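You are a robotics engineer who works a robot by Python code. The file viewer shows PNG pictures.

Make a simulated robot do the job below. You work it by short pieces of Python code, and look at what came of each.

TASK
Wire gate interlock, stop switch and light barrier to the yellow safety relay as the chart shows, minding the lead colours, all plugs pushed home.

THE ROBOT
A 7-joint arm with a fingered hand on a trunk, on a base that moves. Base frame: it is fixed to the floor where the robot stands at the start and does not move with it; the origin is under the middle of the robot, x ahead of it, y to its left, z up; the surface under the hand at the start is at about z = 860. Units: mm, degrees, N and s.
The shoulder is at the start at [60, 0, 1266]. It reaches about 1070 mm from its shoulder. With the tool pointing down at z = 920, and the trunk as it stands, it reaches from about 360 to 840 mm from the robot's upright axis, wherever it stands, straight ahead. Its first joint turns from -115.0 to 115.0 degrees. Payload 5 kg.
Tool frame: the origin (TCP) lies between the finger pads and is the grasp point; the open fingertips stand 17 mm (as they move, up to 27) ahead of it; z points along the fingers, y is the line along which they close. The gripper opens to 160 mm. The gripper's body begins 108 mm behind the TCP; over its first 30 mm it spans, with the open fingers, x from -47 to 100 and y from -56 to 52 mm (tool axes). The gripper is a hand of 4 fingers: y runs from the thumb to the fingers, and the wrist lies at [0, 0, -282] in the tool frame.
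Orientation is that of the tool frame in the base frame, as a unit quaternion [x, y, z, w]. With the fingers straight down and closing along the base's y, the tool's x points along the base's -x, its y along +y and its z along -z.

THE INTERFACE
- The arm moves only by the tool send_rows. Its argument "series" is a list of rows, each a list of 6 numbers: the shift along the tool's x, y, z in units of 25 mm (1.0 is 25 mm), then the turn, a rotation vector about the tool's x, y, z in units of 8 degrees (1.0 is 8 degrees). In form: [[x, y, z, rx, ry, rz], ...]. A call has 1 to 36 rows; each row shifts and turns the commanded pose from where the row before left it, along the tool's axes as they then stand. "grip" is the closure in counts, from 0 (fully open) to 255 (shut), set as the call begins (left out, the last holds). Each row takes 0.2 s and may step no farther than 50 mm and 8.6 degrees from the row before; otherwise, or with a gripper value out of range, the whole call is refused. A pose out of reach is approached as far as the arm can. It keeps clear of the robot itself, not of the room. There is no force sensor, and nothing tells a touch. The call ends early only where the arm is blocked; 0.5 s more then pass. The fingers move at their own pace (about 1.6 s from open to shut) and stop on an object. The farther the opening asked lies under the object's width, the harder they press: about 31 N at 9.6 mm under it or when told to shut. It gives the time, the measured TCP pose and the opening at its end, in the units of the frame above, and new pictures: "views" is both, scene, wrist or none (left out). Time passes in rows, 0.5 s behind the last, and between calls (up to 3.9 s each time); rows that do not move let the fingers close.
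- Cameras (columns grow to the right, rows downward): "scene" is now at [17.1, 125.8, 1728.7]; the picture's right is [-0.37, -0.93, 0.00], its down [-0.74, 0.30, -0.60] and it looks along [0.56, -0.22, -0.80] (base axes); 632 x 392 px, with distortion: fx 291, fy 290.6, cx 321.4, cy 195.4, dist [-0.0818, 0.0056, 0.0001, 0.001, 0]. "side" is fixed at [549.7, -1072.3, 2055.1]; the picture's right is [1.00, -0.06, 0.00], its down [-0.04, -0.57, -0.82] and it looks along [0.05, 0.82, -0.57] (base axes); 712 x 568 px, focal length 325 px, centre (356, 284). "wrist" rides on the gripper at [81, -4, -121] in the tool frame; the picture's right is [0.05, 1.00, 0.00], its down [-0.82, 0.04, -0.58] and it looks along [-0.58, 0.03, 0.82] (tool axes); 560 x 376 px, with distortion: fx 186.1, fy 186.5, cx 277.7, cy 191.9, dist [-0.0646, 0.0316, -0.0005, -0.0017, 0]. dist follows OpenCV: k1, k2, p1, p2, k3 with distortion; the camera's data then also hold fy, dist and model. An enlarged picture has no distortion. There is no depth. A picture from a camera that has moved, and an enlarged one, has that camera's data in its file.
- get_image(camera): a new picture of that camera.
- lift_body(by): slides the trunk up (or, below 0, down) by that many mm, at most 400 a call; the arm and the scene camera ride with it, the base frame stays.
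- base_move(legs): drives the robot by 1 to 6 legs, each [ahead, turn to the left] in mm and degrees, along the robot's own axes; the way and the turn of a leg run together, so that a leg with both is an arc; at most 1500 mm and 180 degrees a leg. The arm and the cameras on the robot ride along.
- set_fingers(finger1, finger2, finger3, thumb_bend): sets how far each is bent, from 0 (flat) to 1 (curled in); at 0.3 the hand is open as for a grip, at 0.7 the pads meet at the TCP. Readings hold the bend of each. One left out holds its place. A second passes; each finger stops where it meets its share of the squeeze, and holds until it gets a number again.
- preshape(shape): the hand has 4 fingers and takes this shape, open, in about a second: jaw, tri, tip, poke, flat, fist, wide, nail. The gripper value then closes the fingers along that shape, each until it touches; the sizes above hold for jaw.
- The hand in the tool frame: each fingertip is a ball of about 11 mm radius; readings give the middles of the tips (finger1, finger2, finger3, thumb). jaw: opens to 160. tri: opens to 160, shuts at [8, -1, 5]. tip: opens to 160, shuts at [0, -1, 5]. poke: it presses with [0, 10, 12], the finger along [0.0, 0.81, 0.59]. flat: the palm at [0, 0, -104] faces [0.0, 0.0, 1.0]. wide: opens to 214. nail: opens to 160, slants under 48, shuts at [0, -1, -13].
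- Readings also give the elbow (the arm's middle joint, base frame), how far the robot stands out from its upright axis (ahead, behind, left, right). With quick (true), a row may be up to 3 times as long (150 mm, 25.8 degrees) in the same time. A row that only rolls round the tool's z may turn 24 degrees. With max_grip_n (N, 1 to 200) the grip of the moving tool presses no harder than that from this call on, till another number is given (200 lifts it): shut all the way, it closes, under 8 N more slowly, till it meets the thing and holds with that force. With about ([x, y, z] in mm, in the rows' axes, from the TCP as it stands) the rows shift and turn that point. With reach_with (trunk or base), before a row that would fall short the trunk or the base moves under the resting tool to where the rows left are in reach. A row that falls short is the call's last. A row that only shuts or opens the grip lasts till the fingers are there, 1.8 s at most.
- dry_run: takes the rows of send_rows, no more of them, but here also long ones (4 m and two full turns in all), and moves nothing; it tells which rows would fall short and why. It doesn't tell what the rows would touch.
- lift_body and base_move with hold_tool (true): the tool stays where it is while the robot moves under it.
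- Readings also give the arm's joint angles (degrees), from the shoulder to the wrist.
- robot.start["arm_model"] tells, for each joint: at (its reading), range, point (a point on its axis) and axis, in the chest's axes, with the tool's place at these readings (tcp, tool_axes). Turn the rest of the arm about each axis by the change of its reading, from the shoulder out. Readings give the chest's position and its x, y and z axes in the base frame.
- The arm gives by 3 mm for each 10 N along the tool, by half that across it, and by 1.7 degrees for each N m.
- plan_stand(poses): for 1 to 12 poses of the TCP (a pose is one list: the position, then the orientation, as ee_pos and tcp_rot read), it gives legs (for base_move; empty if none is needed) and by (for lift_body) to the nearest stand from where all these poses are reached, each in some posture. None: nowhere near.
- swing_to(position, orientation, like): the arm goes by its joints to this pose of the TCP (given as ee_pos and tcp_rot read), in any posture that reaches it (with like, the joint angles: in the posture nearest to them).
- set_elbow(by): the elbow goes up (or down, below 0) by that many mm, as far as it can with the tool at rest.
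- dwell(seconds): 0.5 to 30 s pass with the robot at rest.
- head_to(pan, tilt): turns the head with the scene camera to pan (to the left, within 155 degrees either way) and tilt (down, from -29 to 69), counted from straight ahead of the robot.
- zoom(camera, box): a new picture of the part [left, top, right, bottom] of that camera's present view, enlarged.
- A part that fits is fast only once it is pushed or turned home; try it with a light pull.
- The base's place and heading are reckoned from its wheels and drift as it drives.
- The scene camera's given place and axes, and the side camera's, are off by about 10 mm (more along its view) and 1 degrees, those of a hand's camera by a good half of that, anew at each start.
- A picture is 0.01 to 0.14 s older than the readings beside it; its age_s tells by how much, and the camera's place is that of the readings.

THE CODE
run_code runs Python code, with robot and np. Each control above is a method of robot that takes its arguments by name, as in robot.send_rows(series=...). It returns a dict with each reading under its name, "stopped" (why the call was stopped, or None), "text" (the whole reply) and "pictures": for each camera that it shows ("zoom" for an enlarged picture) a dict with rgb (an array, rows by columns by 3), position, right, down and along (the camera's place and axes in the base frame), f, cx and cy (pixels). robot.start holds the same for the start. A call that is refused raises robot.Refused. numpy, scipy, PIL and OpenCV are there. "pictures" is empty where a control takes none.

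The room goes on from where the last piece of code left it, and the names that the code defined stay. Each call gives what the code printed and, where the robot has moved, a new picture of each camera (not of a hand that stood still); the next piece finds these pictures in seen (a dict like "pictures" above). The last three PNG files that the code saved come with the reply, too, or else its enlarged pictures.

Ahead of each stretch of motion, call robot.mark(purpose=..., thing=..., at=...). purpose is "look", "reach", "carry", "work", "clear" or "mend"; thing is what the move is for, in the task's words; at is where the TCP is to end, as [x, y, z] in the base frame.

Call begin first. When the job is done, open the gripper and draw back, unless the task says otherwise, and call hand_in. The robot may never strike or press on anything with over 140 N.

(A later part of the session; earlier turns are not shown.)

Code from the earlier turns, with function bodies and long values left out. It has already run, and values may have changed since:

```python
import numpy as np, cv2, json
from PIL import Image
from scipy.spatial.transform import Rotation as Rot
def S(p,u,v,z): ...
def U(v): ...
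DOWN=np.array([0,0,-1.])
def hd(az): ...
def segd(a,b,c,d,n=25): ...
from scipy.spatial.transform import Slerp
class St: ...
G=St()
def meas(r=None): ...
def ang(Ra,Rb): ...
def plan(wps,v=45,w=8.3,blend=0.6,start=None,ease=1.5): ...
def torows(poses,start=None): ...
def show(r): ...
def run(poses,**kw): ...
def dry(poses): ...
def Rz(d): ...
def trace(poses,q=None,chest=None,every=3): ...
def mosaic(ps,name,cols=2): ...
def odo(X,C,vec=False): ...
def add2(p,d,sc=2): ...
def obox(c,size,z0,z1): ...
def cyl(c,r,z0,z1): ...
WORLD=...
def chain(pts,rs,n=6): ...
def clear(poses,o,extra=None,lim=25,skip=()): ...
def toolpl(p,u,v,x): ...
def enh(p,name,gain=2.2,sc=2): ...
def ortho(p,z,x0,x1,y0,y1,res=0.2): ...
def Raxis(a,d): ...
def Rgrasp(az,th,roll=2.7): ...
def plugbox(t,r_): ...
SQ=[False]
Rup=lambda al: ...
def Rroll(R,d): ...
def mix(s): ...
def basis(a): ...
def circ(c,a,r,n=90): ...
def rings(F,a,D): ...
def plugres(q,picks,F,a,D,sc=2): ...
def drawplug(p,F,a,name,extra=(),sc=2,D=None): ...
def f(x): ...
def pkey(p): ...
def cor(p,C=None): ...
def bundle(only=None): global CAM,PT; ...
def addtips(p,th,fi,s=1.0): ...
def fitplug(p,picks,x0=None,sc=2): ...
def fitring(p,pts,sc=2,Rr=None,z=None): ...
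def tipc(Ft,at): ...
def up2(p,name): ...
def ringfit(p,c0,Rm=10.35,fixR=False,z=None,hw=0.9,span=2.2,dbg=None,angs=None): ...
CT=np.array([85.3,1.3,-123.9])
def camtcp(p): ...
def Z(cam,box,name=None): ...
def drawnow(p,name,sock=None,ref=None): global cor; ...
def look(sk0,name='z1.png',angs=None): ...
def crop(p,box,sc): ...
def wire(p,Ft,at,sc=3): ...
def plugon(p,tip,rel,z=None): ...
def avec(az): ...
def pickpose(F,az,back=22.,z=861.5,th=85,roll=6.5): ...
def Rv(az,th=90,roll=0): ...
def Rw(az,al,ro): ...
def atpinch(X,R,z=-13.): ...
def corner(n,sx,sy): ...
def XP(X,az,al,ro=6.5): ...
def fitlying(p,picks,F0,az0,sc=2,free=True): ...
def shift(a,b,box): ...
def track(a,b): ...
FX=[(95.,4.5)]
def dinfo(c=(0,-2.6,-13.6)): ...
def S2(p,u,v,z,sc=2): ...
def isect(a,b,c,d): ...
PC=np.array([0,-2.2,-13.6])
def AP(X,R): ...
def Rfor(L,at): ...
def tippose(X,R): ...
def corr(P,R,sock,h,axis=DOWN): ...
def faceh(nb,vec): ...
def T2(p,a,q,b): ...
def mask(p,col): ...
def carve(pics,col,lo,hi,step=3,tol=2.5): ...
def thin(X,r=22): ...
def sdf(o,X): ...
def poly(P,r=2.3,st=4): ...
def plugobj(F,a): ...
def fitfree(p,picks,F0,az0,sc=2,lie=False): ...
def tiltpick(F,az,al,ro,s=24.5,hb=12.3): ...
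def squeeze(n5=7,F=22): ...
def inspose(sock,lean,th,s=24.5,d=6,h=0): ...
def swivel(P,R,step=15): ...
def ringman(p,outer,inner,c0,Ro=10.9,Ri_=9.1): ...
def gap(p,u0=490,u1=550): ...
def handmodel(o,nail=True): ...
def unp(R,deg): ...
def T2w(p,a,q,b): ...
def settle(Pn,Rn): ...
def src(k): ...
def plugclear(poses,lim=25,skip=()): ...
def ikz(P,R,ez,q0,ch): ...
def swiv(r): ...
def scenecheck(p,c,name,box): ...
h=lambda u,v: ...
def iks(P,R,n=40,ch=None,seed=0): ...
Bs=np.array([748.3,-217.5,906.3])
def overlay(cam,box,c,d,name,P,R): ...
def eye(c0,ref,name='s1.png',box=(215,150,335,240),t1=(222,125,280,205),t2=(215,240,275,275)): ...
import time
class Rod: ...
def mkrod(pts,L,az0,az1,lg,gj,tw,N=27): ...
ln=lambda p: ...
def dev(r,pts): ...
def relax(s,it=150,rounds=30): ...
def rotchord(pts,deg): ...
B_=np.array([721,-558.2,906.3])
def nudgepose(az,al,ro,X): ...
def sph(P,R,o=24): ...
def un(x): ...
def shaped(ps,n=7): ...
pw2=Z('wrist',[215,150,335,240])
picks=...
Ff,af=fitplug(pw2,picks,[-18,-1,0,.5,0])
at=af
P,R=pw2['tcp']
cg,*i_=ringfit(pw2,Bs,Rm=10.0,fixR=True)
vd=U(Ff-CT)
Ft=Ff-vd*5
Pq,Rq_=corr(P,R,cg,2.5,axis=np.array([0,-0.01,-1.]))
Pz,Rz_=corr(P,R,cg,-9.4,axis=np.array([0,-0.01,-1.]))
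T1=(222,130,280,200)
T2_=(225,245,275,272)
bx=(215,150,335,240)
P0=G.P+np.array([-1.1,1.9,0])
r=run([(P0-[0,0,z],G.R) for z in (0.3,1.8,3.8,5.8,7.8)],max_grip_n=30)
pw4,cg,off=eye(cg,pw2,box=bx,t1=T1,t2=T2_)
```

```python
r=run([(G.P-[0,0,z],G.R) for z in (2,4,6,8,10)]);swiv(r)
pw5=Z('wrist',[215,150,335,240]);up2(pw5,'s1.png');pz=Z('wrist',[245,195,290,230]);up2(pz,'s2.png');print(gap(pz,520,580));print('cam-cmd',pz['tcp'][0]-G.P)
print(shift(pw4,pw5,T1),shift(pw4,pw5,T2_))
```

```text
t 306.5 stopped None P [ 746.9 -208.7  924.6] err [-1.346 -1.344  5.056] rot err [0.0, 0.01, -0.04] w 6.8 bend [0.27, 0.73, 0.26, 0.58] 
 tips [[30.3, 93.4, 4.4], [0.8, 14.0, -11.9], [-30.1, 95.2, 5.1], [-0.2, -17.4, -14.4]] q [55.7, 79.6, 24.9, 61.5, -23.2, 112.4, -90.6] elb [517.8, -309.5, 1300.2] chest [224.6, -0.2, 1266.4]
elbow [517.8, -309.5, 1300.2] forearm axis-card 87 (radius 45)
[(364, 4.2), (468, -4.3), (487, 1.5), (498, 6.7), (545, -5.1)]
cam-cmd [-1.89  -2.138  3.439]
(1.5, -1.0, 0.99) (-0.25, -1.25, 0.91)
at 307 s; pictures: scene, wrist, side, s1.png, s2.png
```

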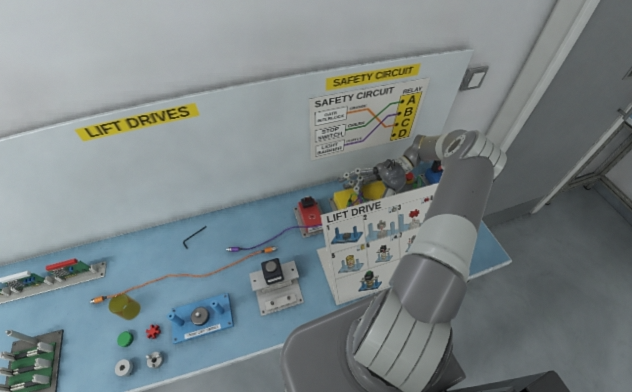

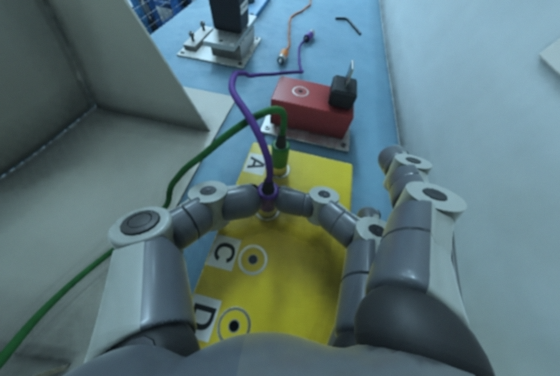

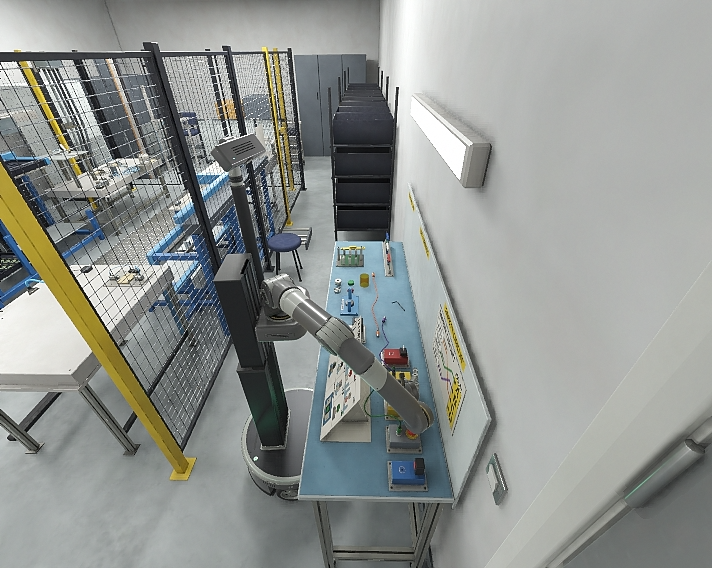

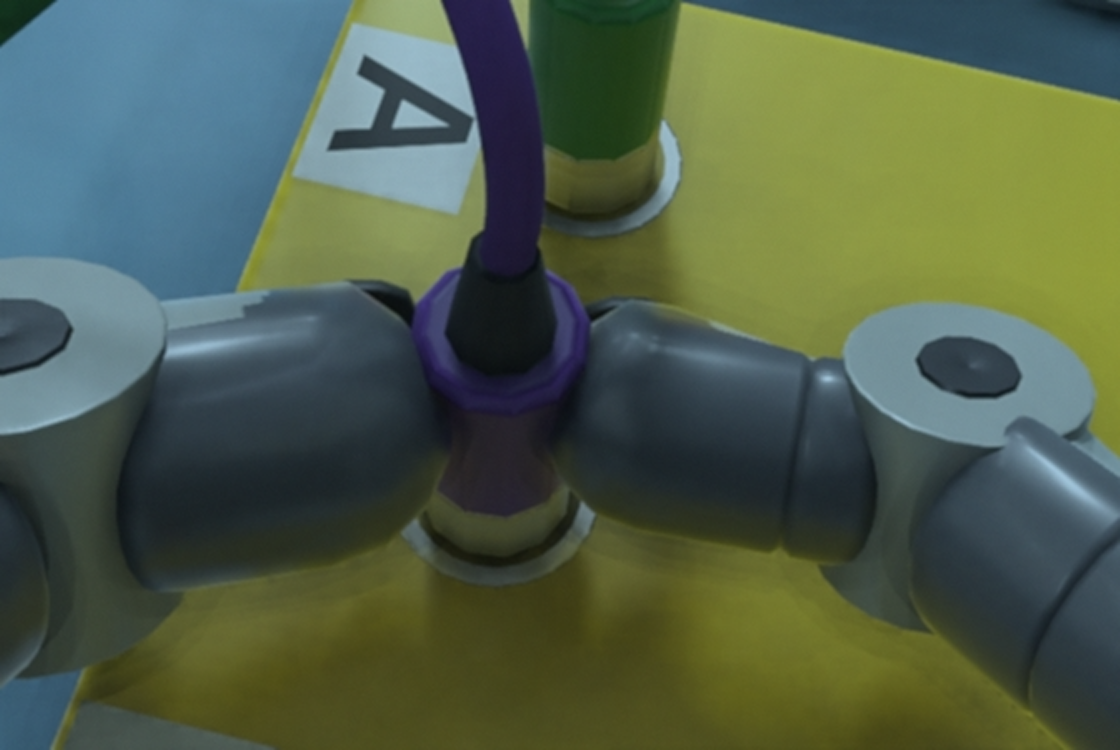

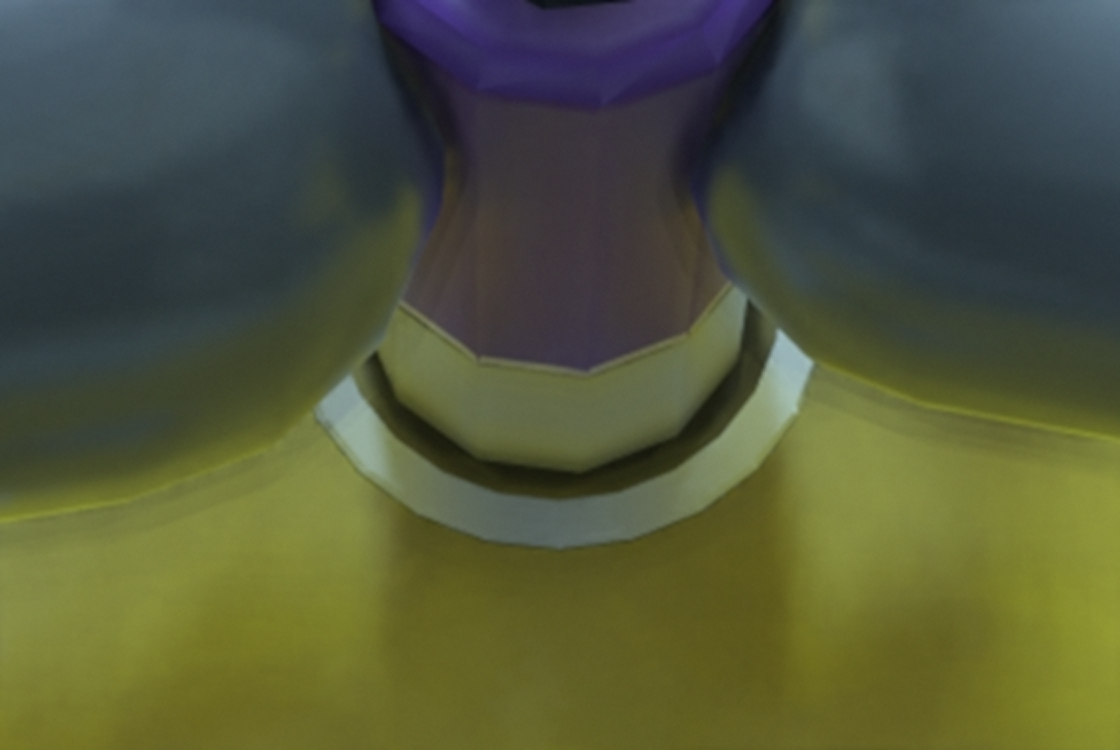

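```python
Ph=G.P.copy();r=run([(Ph-[0,0,z],G.R) for z in (1.1,2.2)])
pz1=Z('wrist',[245,195,290,230]);print(gap(pz1,520,580));print('cam-cmd',pz1['tcp'][0]-G.P, pz1['tcp'][0]-pz['tcp'][0])
e=meas()[0][2]-G.P[2];print('err',e)
Ph=G.P.copy();r=run([(Ph+[0,0,4.5],G.R),(Ph+[0,0,min(e+2.2,9.2)],G.R)])
pz2=Z('wrist',[245,195,290,230]);print(gap(pz2,520,580));print('cam-cmd',pz2['tcp'][0]-G.P)
Image.fromarray(np.hstack([x['rgb'][:,130:430] for x in(pz,pz1,pz2)])).resize((1800,750),Image.BICUBIC).save('s1.png')
pf=Z('wrist',[200,0,380,140]);up2(pf,'s2.png')
ps=Z('scene',[170,205,320,305]);up2(ps,'s3.png')
```

```text
t 307.4 stopped None P [ 746.9 -208.6  924.1] err [-1.346 -1.244  6.756] rot err [-0.11, -0.02, -0.16] w 7.1 bend [0.27, 0.73, 0.26, 0.58] 
 tips [[30.3, 93.4, 4.4], [0.8, 14.0, -11.9], [-30.1, 95.2, 5.1], [-0.2, -17.4, -14.4]] q [55.7, 79.6, 24.9, 61.5, -23.1, 112.2, -90.5] elb [517.8, -309.5, 1300.2] chest [224.3, -0.2, 1266.3]
[(361, 4.0), (455, -1.8), (465, -4.1), (485, 1.4), (495, 6.4), (543, -4.7)]
cam-cmd [-1.918 -2.098  5.198] [-0.028  0.04  -0.441]
err 6.756219761621992
t 308.1 stopped None P [ 746.9 -208.7  924.6] err [-1.346 -1.344 -1.7  ] rot err [-0.2, 0.23, 0.2] w 6.6 bend [0.27, 0.73, 0.26, 0.58] 
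 tips [[30.3, 93.4, 4.4], [0.8, 14.0, -11.9], [-30.1, 95.2, 5.1], [0.5, -17.0, -14.6]] q [55.8, 79.1, 24.9, 62.2, -23.1, 112.0, -90.4] elb [518.0, -313.6, 1305.0] chest [226.0, -1.4, 1265.4]
[(361, 4.6), (466, -5.2), (487, 1.6), (498, 7.5), (545, -5.7)]
cam-cmd [-1.26  -1.971 -3.794]
at 308 s; pictures: scene, wrist, side, s1.png, s2.png, s3.png
```

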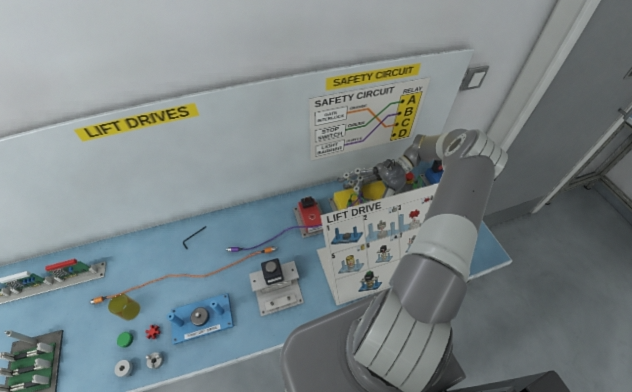

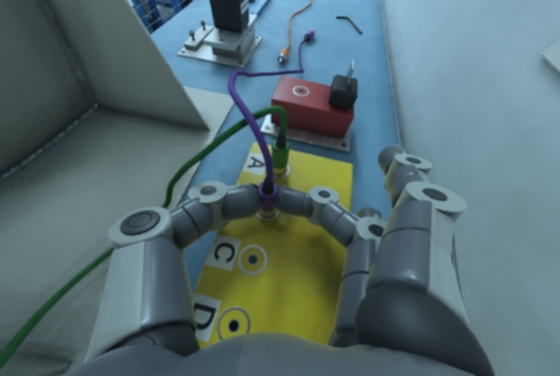

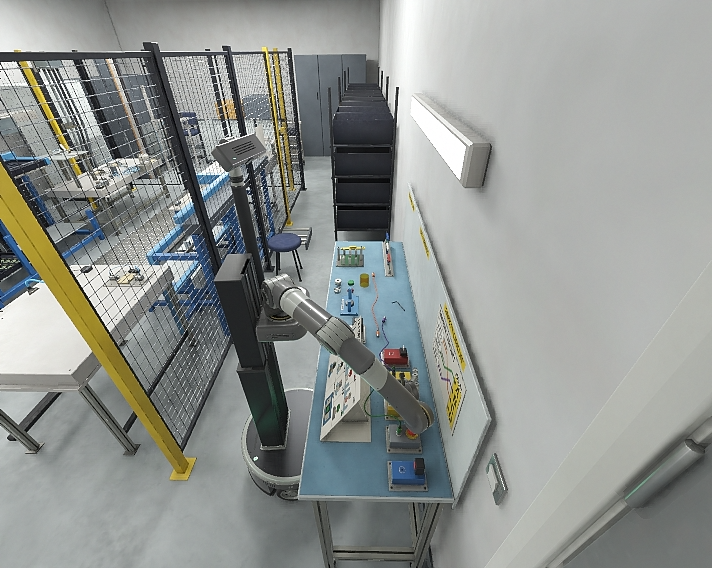

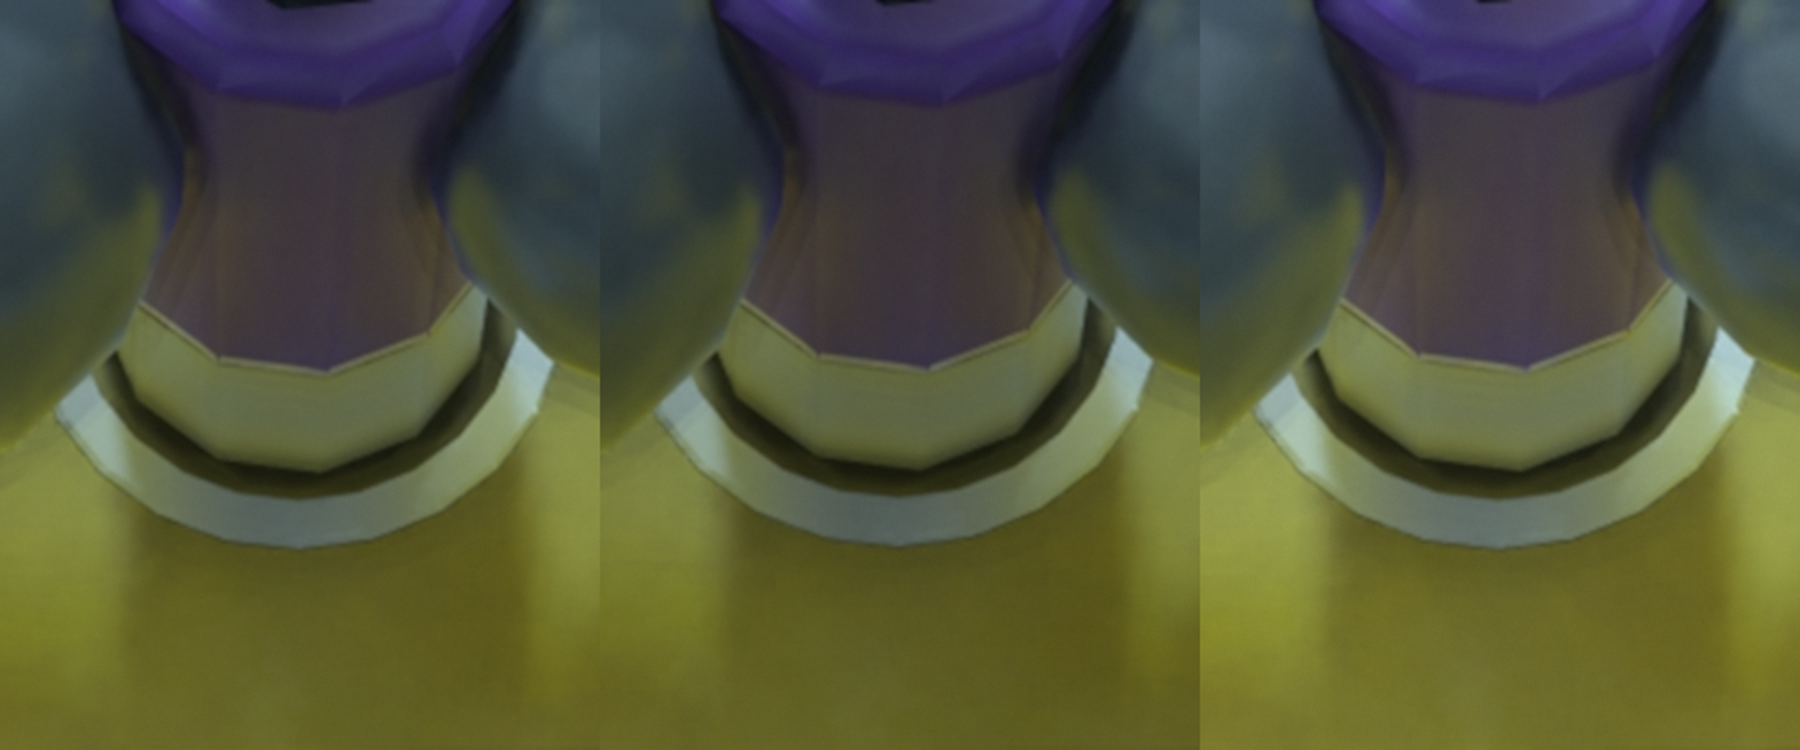

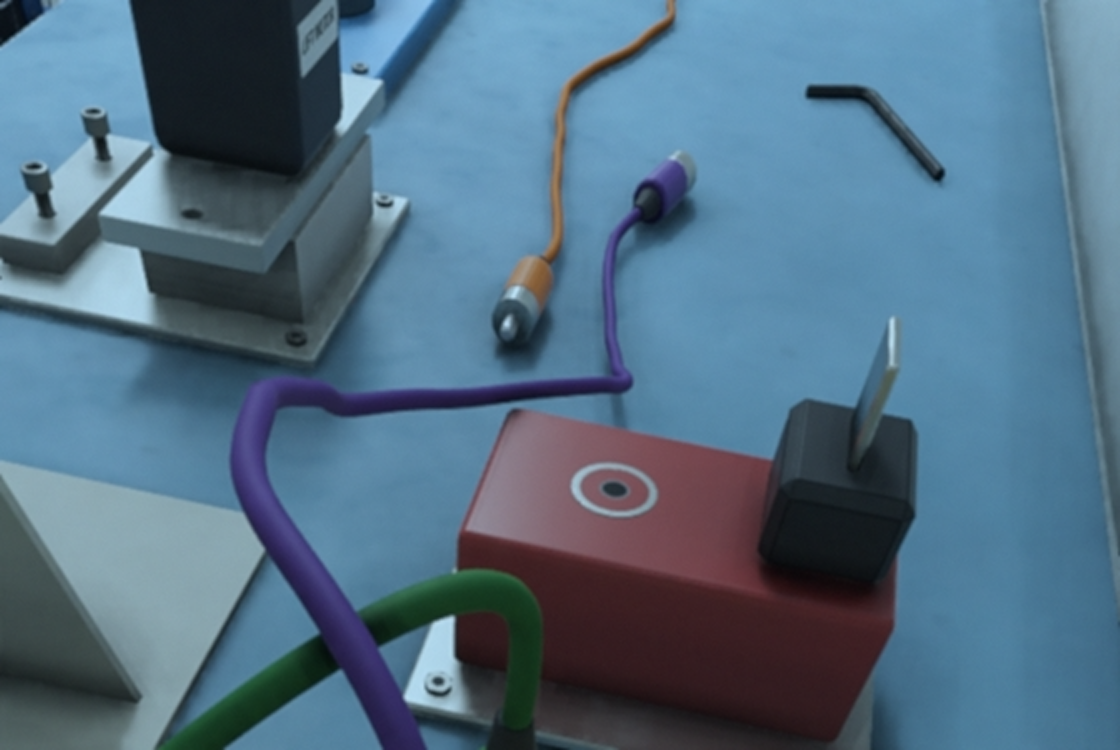

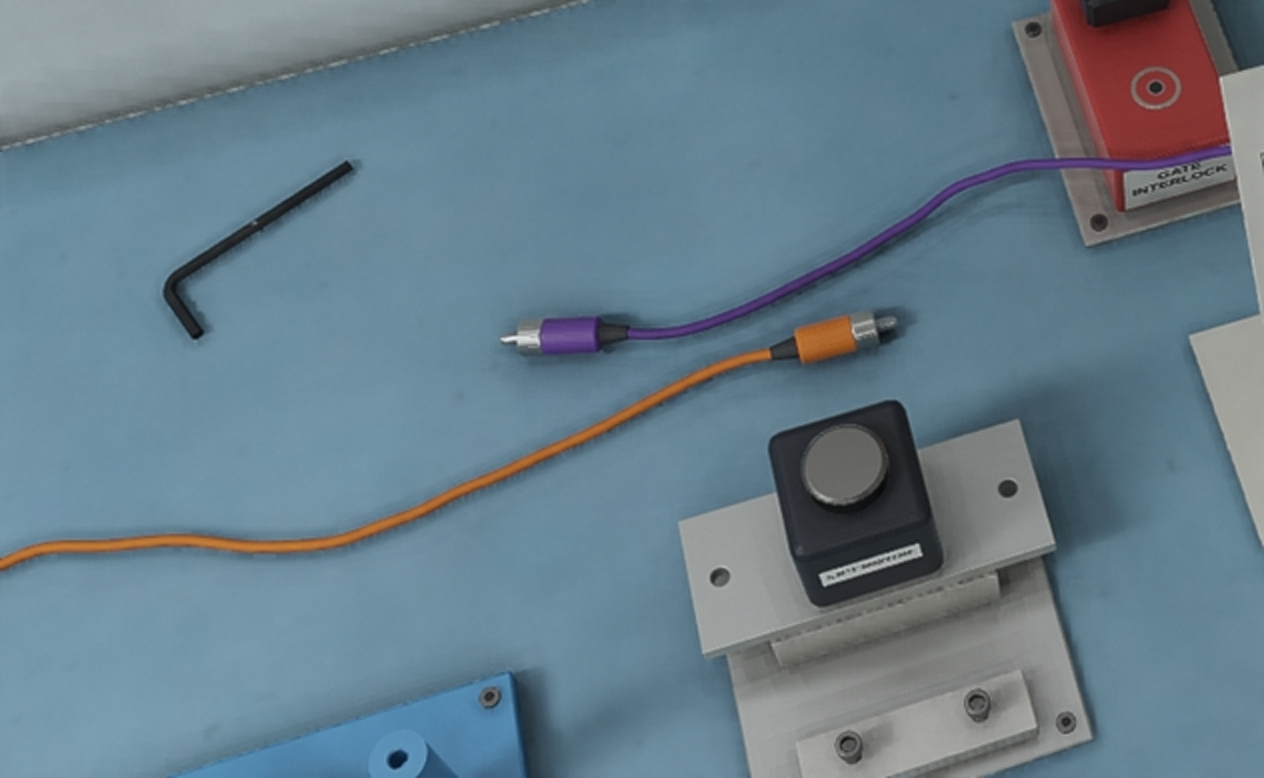

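```python
F2,az2=plugon(ps,h(500,341),h(628,333));print('wrist',S2(pf,668,183,867),S2(pf,522,288,867))
WORLD['plugB']=plugobj(Bs,DOWN)
pd=Z('side',[360,305,430,395]);pwc=Z('wrist',[200,20,380,220]);ps2=Z('scene',[220,165,390,270])
X=carve([pwc,ps2],'purple',(660,-240,858),(820,215,1030),step=3,tol=1.3);pc_=thin(X[np.argsort(X[:,1])],25);print(pc_.round(0).tolist())
SQ[0]=False;Pn,Rq=pickpose(np.r_[F2[:2]-[1,-1],867.5],az2,back=23.5,z=858.8,th=87,roll=7.5);print(Pn);clear([(Pn,Rq)],24,lim=22);SQ[0]=True;clear([(Pn,Rq)],14,lim=22)
print('orange',[S(ps,*h(u,v),862).round(0).tolist() for u,v in((750,357),(660,398),(570,442),(480,483),(380,528))],WORLD['bplate'][1:3])
```

```text
face [766.94  254.845 867.8  ] az 71.6 len 54.9
wrist [763.611 242.253 867.   ] [714.92  135.957 867.   ]
[[748.0, -211.0, 936.0], [743.0, -205.0, 966.0], [749.0, -198.0, 919.0], [729.0, -195.0, 986.0], [738.0, -187.0, 944.0], [741.0, -176.0, 925.0], [722.0, -177.0, 972.0], [718.0, -179.0, 991.0], [727.0, -165.0, 946.0], [712.0, -159.0, 974.0], [739.0, -164.0, 920.0], [710.0, -148.0, 968.0], [708.0, -141.0, 975.0], [710.0, -42.0, 921.0], [722.0, -18.0, 911.0], [736.0, 2.0, 903.0], [748.0, 22.0, 896.0], [756.0, 45.0, 888.0], [758.0, 68.0, 876.0], [757.0, 91.0, 864.0], [757.0, 107.0, 858.0]]
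[756.709 234.592 858.8  ]
[(('thumb', 'table'), (-2.9, 0)), (('f2', 'table'), (1.0, 0)), (('f1', 'table'), (16.3, 0)), (('f1', 'flange'), (17.5, 0)), (('f3', 'table'), (19.4, 0)), (('f3', 'bplate'), (19.6, 0))]
[(('f1', 'table'), (-5.9, 0)), (('f3', 'table'), (-2.8, 0)), (('thumb', 'table'), (-2.3, 0)), (('f2', 'table'), (0.3, 0)), (('f1', 'flange'), (17.5, 0)), (('f1', 'mplate'), (21.3, 0))]
orange [[724.0, 165.0, 862.0], [720.0, 206.0, 862.0], [715.0, 246.0, 862.0], [711.0, 285.0, 862.0], [707.0, 326.0, 862.0]] (array([580. , 375. , 868.5]), array([48. , 83. ,  7.5]))
at 308 s; pictures: 625_zoom.png, 626_zoom.png, 627_zoom.png
```

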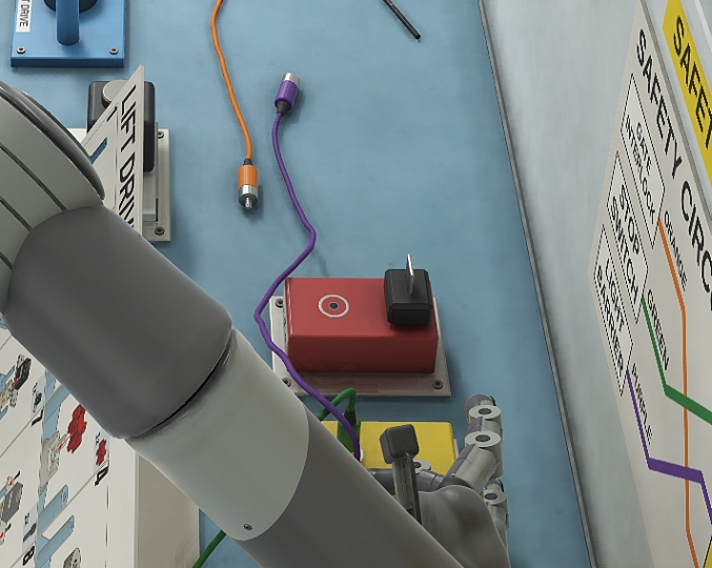

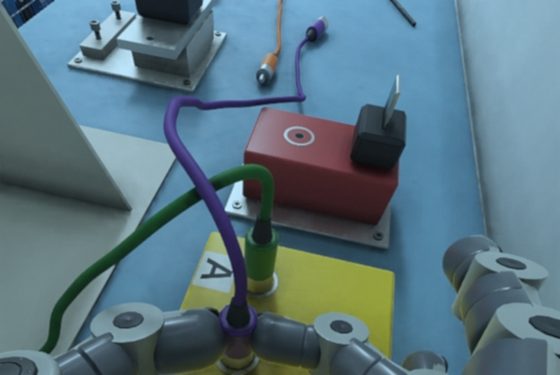

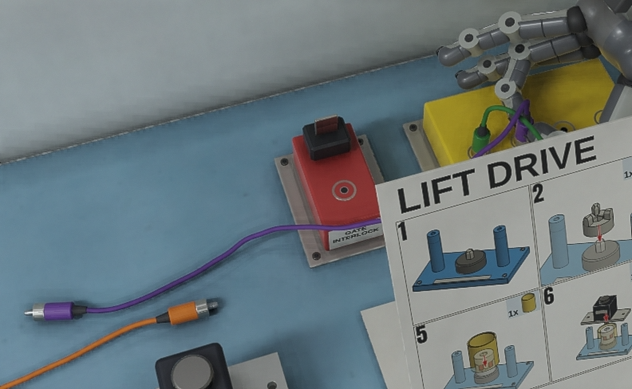

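```python
CARD=WORLD['card'];nc=CARD[3][:,2]*np.sign(CARD[3][0,2]);print(nc)
GS=np.c_[WORLD['gcab'][1][::2],np.full(len(WORLD['gcab'][1][::2]),5.)]
class Rod2(Rod):
    def E(s,x):
        E,g=Rod.E(s,x);X=x.reshape(-1,3);g=g.reshape(-1,3)
        fl=np.where((X[:,0]>712)&(X[:,0]<826)&(X[:,1]<-10)&(X[:,1]>-590),909,0);d=np.minimum(X[:,2]-fl,0);d=np.maximum(d,-8);E+=1e3*.5*1e-4*(d**2).sum();g[:,2]+=1e3*1e-4*d*(d>-8)
        d=np.minimum((X-CARD[1])@nc-8,0)*((X[:,1]>-430)&(X[:,1]<-10)&(X[:,2]<1126));E+=1e3*.5*1e-4*(d**2).sum();g+=1e3*1e-4*d[:,None]*nc
        return E,g.ravel()
def simcarry(poses,lg,Ft_,at_,sub=2,N=21,L=492,every=4,init=None):
    pts=[(748,-217,953),(743,-205,975),(729,-190,988),(712,-159,982),(700,-100,955),(710,-42,925),(736,2,903),(756,45,888),(757,91,866),(750,170,862),(752,210,868)] if init is None else init
    r=mkrod(pts,L,-81,0,lg,.8,0,N=N);r.__class__=Rod2;r.sph=GS;first=True;out=[]
    seq=[];
    for (P0,R0),(P1,R1) in zip(poses[:-1],poses[1:]):
        sl=Slerp([0,1],Rot.from_matrix([R0,R1]));seq+=[(P0+(P1-P0)*t,sl(t).as_matrix()) for t in np.arange(1,sub+1)/sub]
    for i,(P,R) in enumerate([poses[0]]+seq):
        a=R@at_;e=P+R@Ft_-a*47;dl=e-r.X[-2];r.X[2:-2]+=np.linspace(0,1,N-2)[1:-1,None]**2*dl;r.X[-2]=e;r.X[-1]=e+a*r.l;m=-R[:,2];r.m1=U(m-a*(m@a))
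        if first: t=np.diff(r.X,axis=0);t/=np.linalg.norm(t,axis=1)[:,None];r.th=r.hol(t);r.m0=Rz(0)@r.m0;th0=r.th;first=False
        r.relax(it=70,rounds=2 if i<len(seq) else 15)
        if i%(every*sub)==0 or i==len(seq): out.append((i//sub,int(np.degrees(r.th)),r.X[[N//4,N//2,3*N//4]].round(0).astype(int).tolist()))
    return r,out
Ft0=np.array([-23.2,-1.6,-7.]);at0=U([-0.998,0.015,0.061]);Ft_s,at_s=Ft.copy(),at.copy();Ft,at=Ft0,at0
Rib=Rfor(hd(197),at0)
Wold=[(Pn+[0,0,46.],Rq),XP([775,170,1000],55,7,7),XP([790,40,1135],22,9,6),XP([782,-100,1205],-18,8,5),XP([756,-260,1205],-62,0,4),XP([722,-425,1160],-106,-17,3),XP([700,-540,1085],-142,-48,1),tippose(B_+[-16,-6,66],Rz(3)@unp(Rib,11)),tippose(B_+[0,0,-9.4],Rib)]
Wnew=[(Pn+[0,0,46.],Rq),XP([760,170,985],55,7,7),XP([770,30,1090],28,9,6),XP([775,-120,1130],-2,10,5),XP([768,-290,1110],-32,8,4),XP([735,-420,1060],-66,-14,3),XP([700,-480,1035],-105,-52,1),XP([680,-530,1015],-140,-80,0),tippose(B_+[-22,0,50],Rz(3)@unp(Rib,-2)),tippose(B_+[0,0,-9.4],Rib)]
t0=time.time()
for nm,W_ in(('old',Wold),('new',Wnew)):
    ps_=plan(W_,v=47,w=8.5,blend=0.9,ease=1.7,start=(Pn+[0,0,14],Rq));print(nm,len(ps_))
    r_,o=simcarry([(Pn+[0,0,14],Rq)]+ps_,121,Ft0,at0)
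    for x in o: print('  ',x)
    print(time.time()-t0)
Ft,at=Ft_s,at_s
```

```text
[ 0.863 -0.051 -0.503]
old 35
   (0, 40, [[711, -134, 987], [723, -24, 912], [751, 102, 875]])
   (4, 19, [[720, -147, 1013], [693, -48, 926], [713, 72, 935]])
   (8, 22, [[674, -167, 992], [639, -47, 958], [692, 19, 1052]])
   (12, -28, [[666, -178, 996], [618, -63, 1017], [680, -43, 1128]])
   (16, -63, [[663, -190, 1002], [609, -94, 1057], [681, -115, 1161]])
   (20, -98, [[661, -197, 1006], [612, -140, 1097], [692, -208, 1174]])
   (24, -154, [[671, -195, 1023], [627, -216, 1133], [702, -318, 1174]])
   (28, -165, [[690, -213, 1043], [653, -293, 1134], [705, -416, 1152]])
   (32, -133, [[712, -243, 1051], [681, -351, 1121], [706, -483, 1114]])
   (35, -120, [[725, -263, 1047], [693, -386, 1088], [703, -512, 1048]])
17.65342879295349
new 35
   (0, 40, [[711, -134, 987], [723, -24, 912], [751, 102, 875]])
   (4, 13, [[722, -151, 1017], [693, -59, 925], [702, 63, 923]])
   (8, 44, [[664, -183, 987], [616, -77, 932], [671, -11, 1020]])
   (12, 21, [[654, -216, 978], [596, -115, 969], [671, -120, 1068]])
   (16, -19, [[656, -244, 968], [586, -176, 1009], [671, -238, 1079]])
   (20, -155, [[653, -225, 981], [558, -263, 1032], [650, -332, 1090]])
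   (24, -177, [[660, -223, 1004], [563, -296, 1038], [636, -386, 1093]])
   (28, -149, [[670, -239, 1018], [581, -326, 1059], [634, -437, 1102]])
   (32, -124, [[684, -254, 1027], [607, -357, 1065], [639, -484, 1086]])
   (35, -114, [[697, -267, 1030], [637, -385, 1050], [672, -512, 1033]])
34.95421862602234
at 308 s; pictures: none, as the robot has not moved
```

```python
WORLD['pcab']=poly([(748,-217,940),(746,-212,962),(743,-205,975),(729,-190,990),(712,-159,984),(700,-100,957),(710,-42,925),(736,2,903),(756,45,888),(757,91,866),(748,170,862),(750,205,866)],3)
WORLD['p2']=plugobj(np.array([766,255,867.5]),avec(71.6))
Pn,Rq=pickpose(np.array([766,255.5,867.5]),71.6,back=23.5,z=857.4,th=87,roll=7.5);Pn[:2]+=[0,2]
SQ[0]=False
Pr=G.P+[0.3,0,-1.5];R0=G.R.copy();X0=Pr+R0@PC;Lb=avec(-81.4);dP=np.array([-1.5,-2,-2.2])
W15=[AP(X0+Lb*18+[0,0,20],unp(R0,3)),AP(X0+Lb*34+[0,0,72],unp(R0,19)),XP([768,-190,1075],-54,-20,3),XP([772,-30,1070],-10,-3,5),XP([762,140,1005],42,3,7),(Pn+[0,-5,70.],Rq),(Pn+[0,0,24.],Rq)]
p15=plan(W15,v=44,w=8.3,blend=0.6,ease=2.5,start=(Pr,R0));print(len(p15))
clear([(P+dP,R) for P,R in p15[:8]],24,lim=15);clear(p15[8:],24,lim=25)
robot.mark(purpose='clear',thing='purple plug in relay socket B',at=[float(a) for a in W15[1][0]])
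r=run([(Pr,R0)]*3,grip=217,max_grip_n=200)
if r['gripper_width']<19: r=robot.send_rows(series=[[0]*6],grip=217);G.last=r;show(r)
if r['gripper_width']>19:
    robot.mark(purpose='reach',thing='other purple plug',at=[float(a) for a in Pn])
    r=run(p15);swiv(r)
    pw2=Z('wrist',[215,140,335,230]);up2(pw2,'s1.png');print(pw2['tcp'][0])
    pg=Z('side',[384,366,406,388],'s3.png')
```

```text
26
[(('f2', 'plugB'), (4.7, 0)), (('thumb', 'plugB'), (5.8, 0)), (('f2', 'pcab'), (10.8, 0)), (('thumb', 'pcab'), (11.9, 0))]
[(('thumb', 'p2'), (8.6, 17)), (('f2', 'p2'), (14.4, 17)), (('thumb', 'table'), (19.7, 17)), (('f2', 'table'), (23.6, 17))]
t 309.2 stopped None P [ 747.  -207.7  922.5] err [-1.546 -0.344 -2.3  ] rot err [-0.12, 0.12, -0.07] w 23.4 bend [0.12, 0.69, 0.12, 0.53] 
 tips [[29.4, 113.4, -4.6], [0.0, 23.0, -11.5], [-30.7, 112.3, -5.4], [0.0, -25.2, -14.9]] q [55.8, 79.4, 24.9, 62.1, -23.1, 111.9, -90.4] elb [518.3, -314.1, 1303.1] chest [225.6, -1.1, 1265.8]
t 314.8 stopped None P [754.4 235.  880. ] err [-2.384 -1.241 -1.4  ] rot err [0.02, 0.31, -0.25] w 24.7 bend [0.03, 0.7, 0.02, 0.54] 
 tips [[30.9, 122.2, -12.4], [-0.9, 21.6, -12.5], [-29.8, 124.3, -15.0], [0.0, -25.2, -14.9]] q [9.1, 59.7, 41.3, 101.7, -57.7, 48.0, -119.0] elb [632.8, -32.9, 1436.3] chest [225.1, -0.2, 1263.4]
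elbow [632.8, -32.9, 1436.3] forearm axis-card 226 (radius 45)
[755.6   234.659 879.58 ]
at 315 s; pictures: scene, wrist, side, s1.png, s3.png
```

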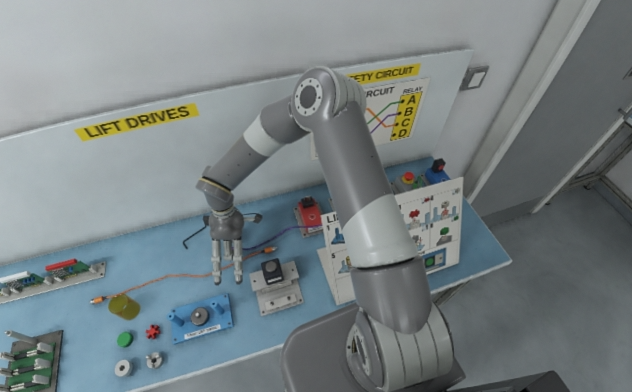

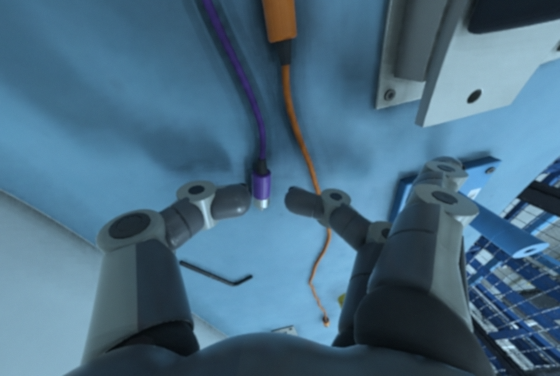

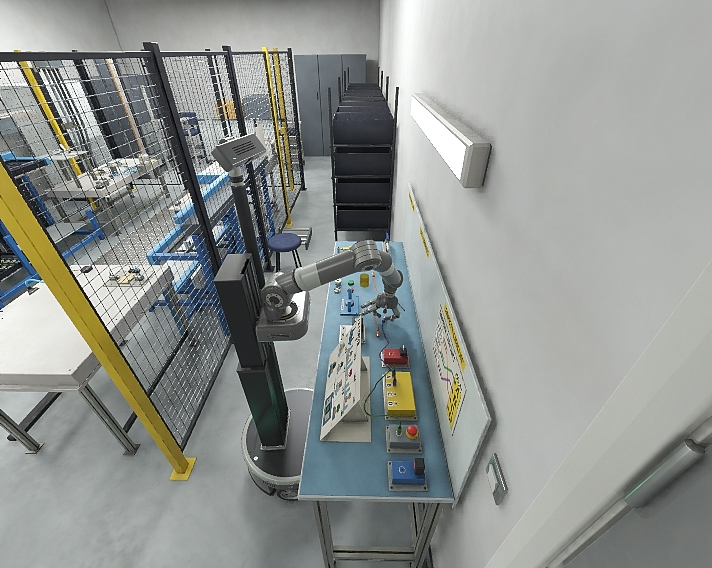

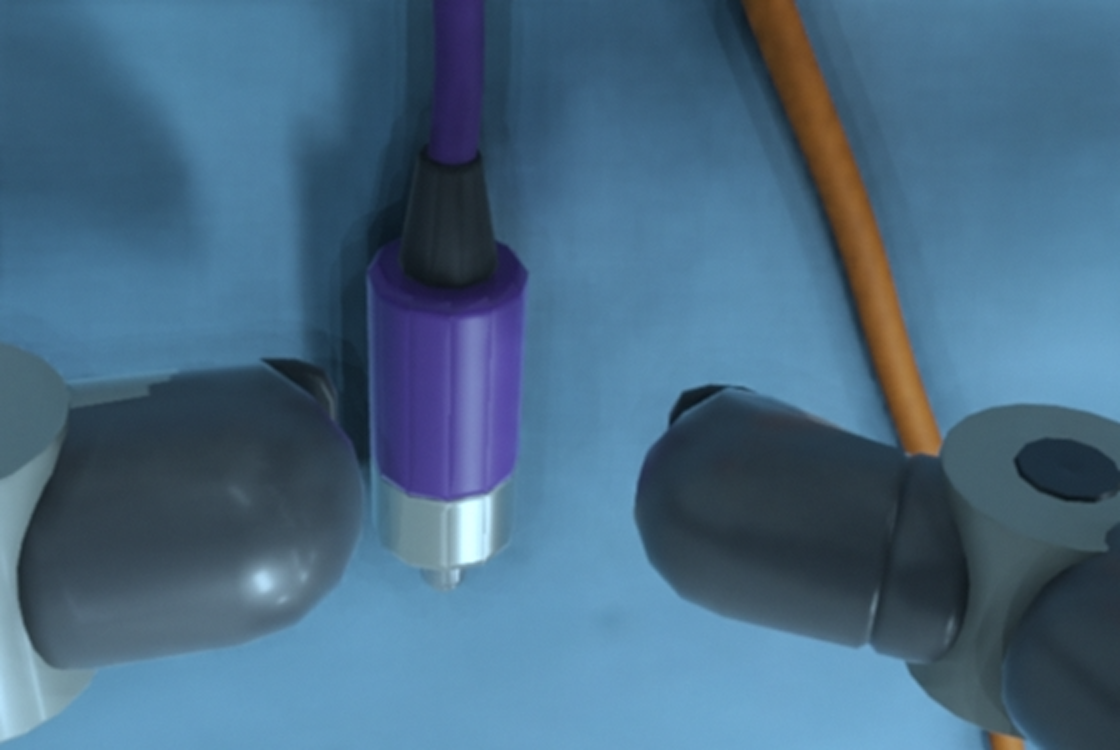

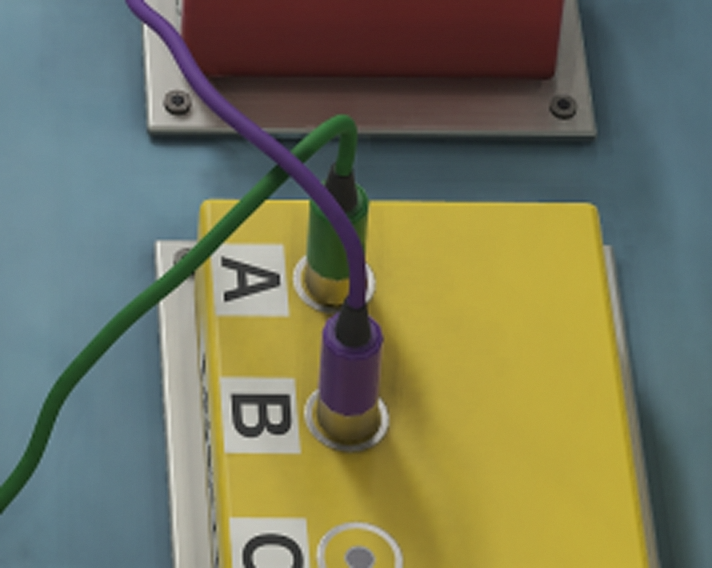

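```python
dc=G.P-pw2['tcp'][0];print(dc)
Fp,ap=fitfree(pw2,dict(sil=[(367,275),(371,380),(376,470),(527,275),(521,380),(515,470)],junc=[(385,478),(412,494),(450,500),(488,493)],front=[(385,550),(415,564),(452,569),(488,561)],back=[(378,298),(410,312),(455,316),(505,308)],rel=[(453,166)],rel0=[(449,288)],pin=[(443,590)]),[766,255],72)
az=np.degrees(np.arctan2(ap[1],ap[0]))
Pn,Rn=pickpose(np.r_[Fp[:2],867.5],az,back=23.5,z=857.0,th=87,roll=7.5);Pn[:2]+=dc[:2]
WORLD.pop('p2');SQ[0]=False;clear([(Pn+[0,0,1.5]-np.r_[dc[:2],0],Rn)],24,lim=18);print(Pn-G.P)
robot.mark(purpose='reach',thing='other purple plug',at=[float(a) for a in Pn])
r=run([(np.r_[G.P[:2]*.3+Pn[:2]*.7,Pn[2]+19],Rn)]+[(Pn+[0,0,z],Rn) for z in (11,4,0)])
r=squeeze(5)
robot.mark(purpose='carry',thing='other purple plug to the light barrier socket',at=[735,-556,930])
P,R=G.P.copy(),G.R.copy();r=run([(P+[0,0,z],R) for z in (6,14)])
pw2=Z('wrist',[215,150,335,240]);up2(pw2,'s1.png');print(pw2['tcp'][0])
```

```text
[1.184 1.582 1.82 ]
face [767.593 255.911 866.163] az 71.0 el -0.8 rms 0.16
[(('thumb', 'table'), (-3.2, 0)), (('f2', 'table'), (0.7, 0)), (('f1', 'table'), (16.0, 0))]
[  2.562   0.087 -24.4  ]
t 316.1 stopped None P [760.8 234.7 860. ] err [ 1.454 -1.628  3.   ] rot err [0.07, -0.18, -0.17] w 25.2 bend [0.03, 0.7, 0.02, 0.54] 
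 tips [[30.9, 122.2, -12.4], [-0.9, 21.6, -12.5], [-29.8, 124.3, -15.0], [0.2, -23.7, -16.0]] q [7.8, 61.9, 39.6, 100.2, -58.5, 46.0, -117.5] elb [640.5, -24.3, 1423.8] chest [224.8, -0.4, 1263.5]
t 318.0 stopped None P [759.1 236.1 858.9] err [-0.246 -0.228  1.9  ] rot err [0.04, 0.07, -0.09] w 12.3 bend [0.13, 0.73, 0.19, 0.57] 
 tips [[29.6, 110.2, -2.5], [0.4, 13.6, -12.0], [-30.0, 104.7, 0.8], [0.1, -19.4, -14.9]] q [7.8, 62.0, 39.6, 100.2, -58.5, 46.1, -117.6] elb [640.9, -25.4, 1418.7] chest [224.8, -0.5, 1263.4]
t 318.9 stopped None P [758.9 236.2 858.5] err [-0.446 -0.128  1.5  ] rot err [0.03, 0.07, -0.16] w 10.3 bend [0.16, 0.73, 0.25, 0.89] 
 tips [[30.2, 105.0, -0.3], [0.4, 12.8, -13.2], [-29.5, 97.0, 4.4], [0.3, -17.5, -16.3]] q [7.9, 62.1, 39.7, 100.1, -58.4, 46.2, -117.8] elb [640.9, -25.4, 1418.7] chest [224.9, -0.4, 1263.4]
t 319.7 stopped None P [759.  235.6 870.1] err [-0.346 -0.728 -0.9  ] rot err [-0.1, 0.26, -0.14] w 9.6 bend [0.19, 0.73, 0.27, 0.88] 
 tips [[29.8, 102.2, 2.0], [0.4, 13.7, -12.5], [-30.1, 95.5, 3.2], [0.3, -17.5, -16.3]] q [8.4, 60.9, 40.4, 100.7, -57.8, 47.3, -118.4] elb [635.5, -26.5, 1425.8] chest [224.9, -0.3, 1263.3]
[758.73  235.036 868.651]
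at 320 s; pictures: scene, wrist, side, s1.png
```

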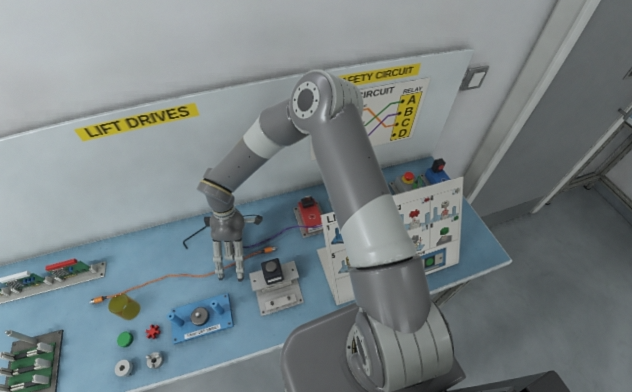

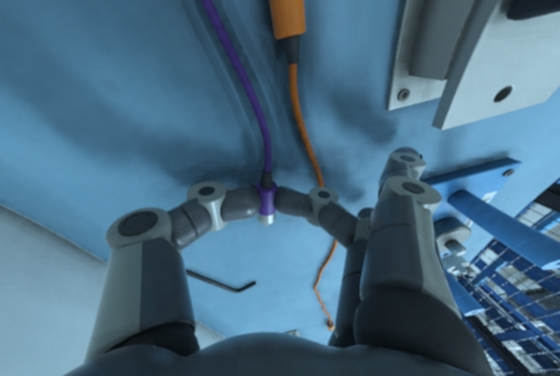

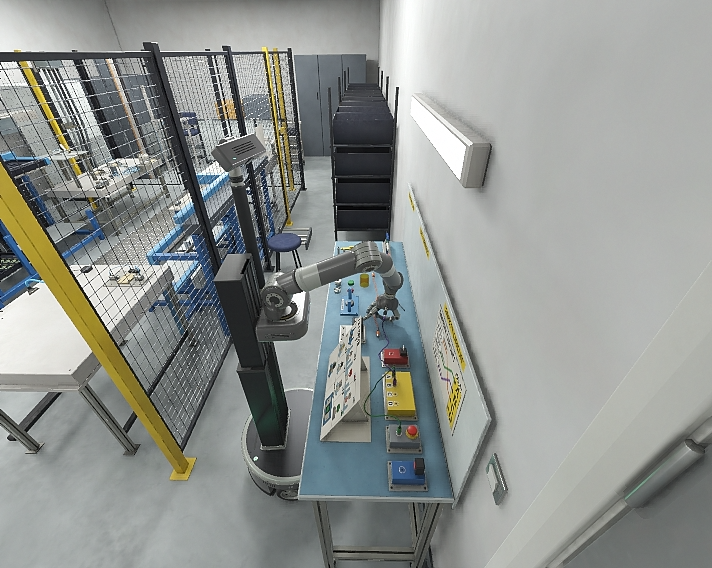

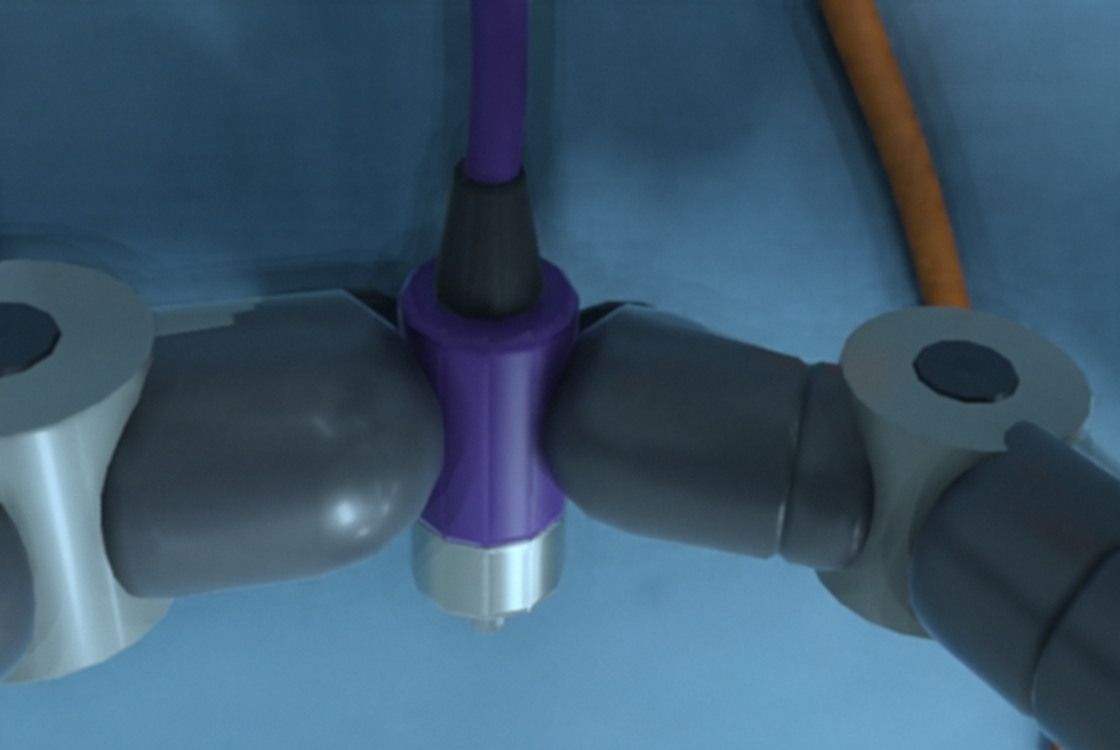

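```python
picks=dict(sil=[(397,305),(578,302),(412,535),(413,565),(565,520),(562,565)],junc=[(420,522),(445,539),(490,547),(533,540)],front=[(425,594),(450,610),(490,618),(530,608)],back=[(420,335),(450,347),(492,351),(540,346)],rel=[(492,186)],rel0=[(489,320)],pin=[(489,632)])
Ft,at=fitplug(pw2,picks,[-23,-1,-6,.05,0]);dinfo((0,-2,-14))
vd=U(Ft-CT);Ft=Ft-vd*1.0
SQ[0]=True;FX[0]=(98,3);WORLD.pop('pcab')
Ri=Rfor(hd(197),at);clear([tippose(B_-[0,0,10],Ri)],14,lim=25)
W16=[(G.P+[0,0,32.],Rz(-2)@G.R),XP([762,170,985],55,7,7),XP([772,30,1092],28,9,6),XP([777,-120,1135],-2,10,5),XP([768,-290,1118],-32,8,4),XP([735,-420,1072],-66,-14,3),XP([702,-482,1045],-105,-50,1),XP([684,-535,1020],-140,-76,0),tippose(B_+[-20,-1,52],Rz(3)@unp(Ri,1)),tippose(B_+[2,2,19],unp(Ri,1.2))]
p16=plan(W16,v=47,w=8.5,blend=0.9,ease=1.7);print(len(p16));clear(p16[2:],14,lim=35);plugclear(p16[2:],lim=35);q=trace(p16,every=3)
print([round(np.linalg.norm(P+R@(Ft-at*47)-np.array([748,-217,953]))) for P,R in p16]);dry(p16)
```

```text
F tool [-22.794  -0.807  -6.744] axis [-0.998, 0.017, 0.063] theta 86.4 at x=0 [ 0.    -1.184 -8.194] rms 0.17
s -23.2 d [0.4 0.8 5.8]
[(('f2', 'bluebox'), (10.4, 0)), (('block', 'table'), (10.5, 0)), (('thumb', 'bluebox'), (10.8, 0)), (('f3', 'table'), (24.5, 0))]
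35
[(('f3', 'sensor'), (28.2, 27)), (('f2', 'sensor'), (28.6, 32)), (('f1', 'motor'), (34.0, 1))]
plug [('bluebox', (19.4, 32)), ('sensor', (33.7, 32))]
0 [759. 233. 884.] [   9.   59.   41.  102.  -57.   48. -118.] e0.0 elb [ 631.  -30. 1438.] card 229
3 [763. 154. 985.] [  24.   42.   44.  113.  -43.   43. -114.] e0.0 elb [ 552.  -87. 1532.] card 200
6 [ 771.   44. 1066.] [  38.   27.   44.  118.  -27.   44. -117.] e0.0 elb [ 461. -102. 1595.] card 152
9 [ 777.  -80. 1110.] [  48.   20.   39.  117.  -20.   47. -113.] e0.0 elb [ 411. -103. 1616.] card 159
12 [ 774. -214. 1113.] [  54.   23.   33.  110.  -23.   49. -101.] e0.0 elb [ 408. -134. 1607.] card 164
15 [ 759. -329. 1091.] [ 57.  33.  26.  96. -28.  61. -91.] e0.0 elb [ 431. -193. 1568.] card 159
18 [ 738. -405. 1063.] [ 59.  47.  21.  76. -31.  83. -90.] e0.0 elb [ 458. -257. 1498.] card 149
21 [ 722. -441. 1049.] [ 62.  61.  18.  56. -30. 107. -92.] e0.0 elb [ 463. -309. 1419.] card 141
24 [ 708. -469. 1038.] [ 66.  75.  16.  36. -29. 129. -93.] e0.0 elb [ 450. -346. 1327.] card 146
27 [ 700. -500. 1027.] [ 74.  81.  16.  35. -12. 128. -85.] e0.0 elb [ 405. -369. 1284.] card 160
30 [ 698. -531. 1012.] [ 81.  81.  16.  48.  14. 113. -76.] e0.0 elb [ 355. -382. 1283.] card 183
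33 [ 725. -555.  967.] [ 84.  82.  17.  63.  44.  92. -79.] e0.0 elb [ 334. -386. 1279.] card 220
34 [ 733. -555.  956.] [ 84.  83.  17.  63.  47.  90. -79.] e0.0 elb [ 337. -385. 1272.] card 214
[430, 410, 381, 351, 323, 297, 274, 250, 229, 210, 193, 177, 166, 164, 169, 177, 186, 199, 213, 224, 233, 242, 250, 260, 269, 280, 290, 301, 312, 322, 331, 339, 344, 343, 341]
35 every row is in reach
fingertips at the last pose, as now bent (base frame): [[760.0, -654.0, 982.0], [723.0, -571.0, 955.0], [755.0, -647.0, 922.0], [712.0, -542.0, 956.0]]
at 320 s; pictures: scene, wrist, side
```

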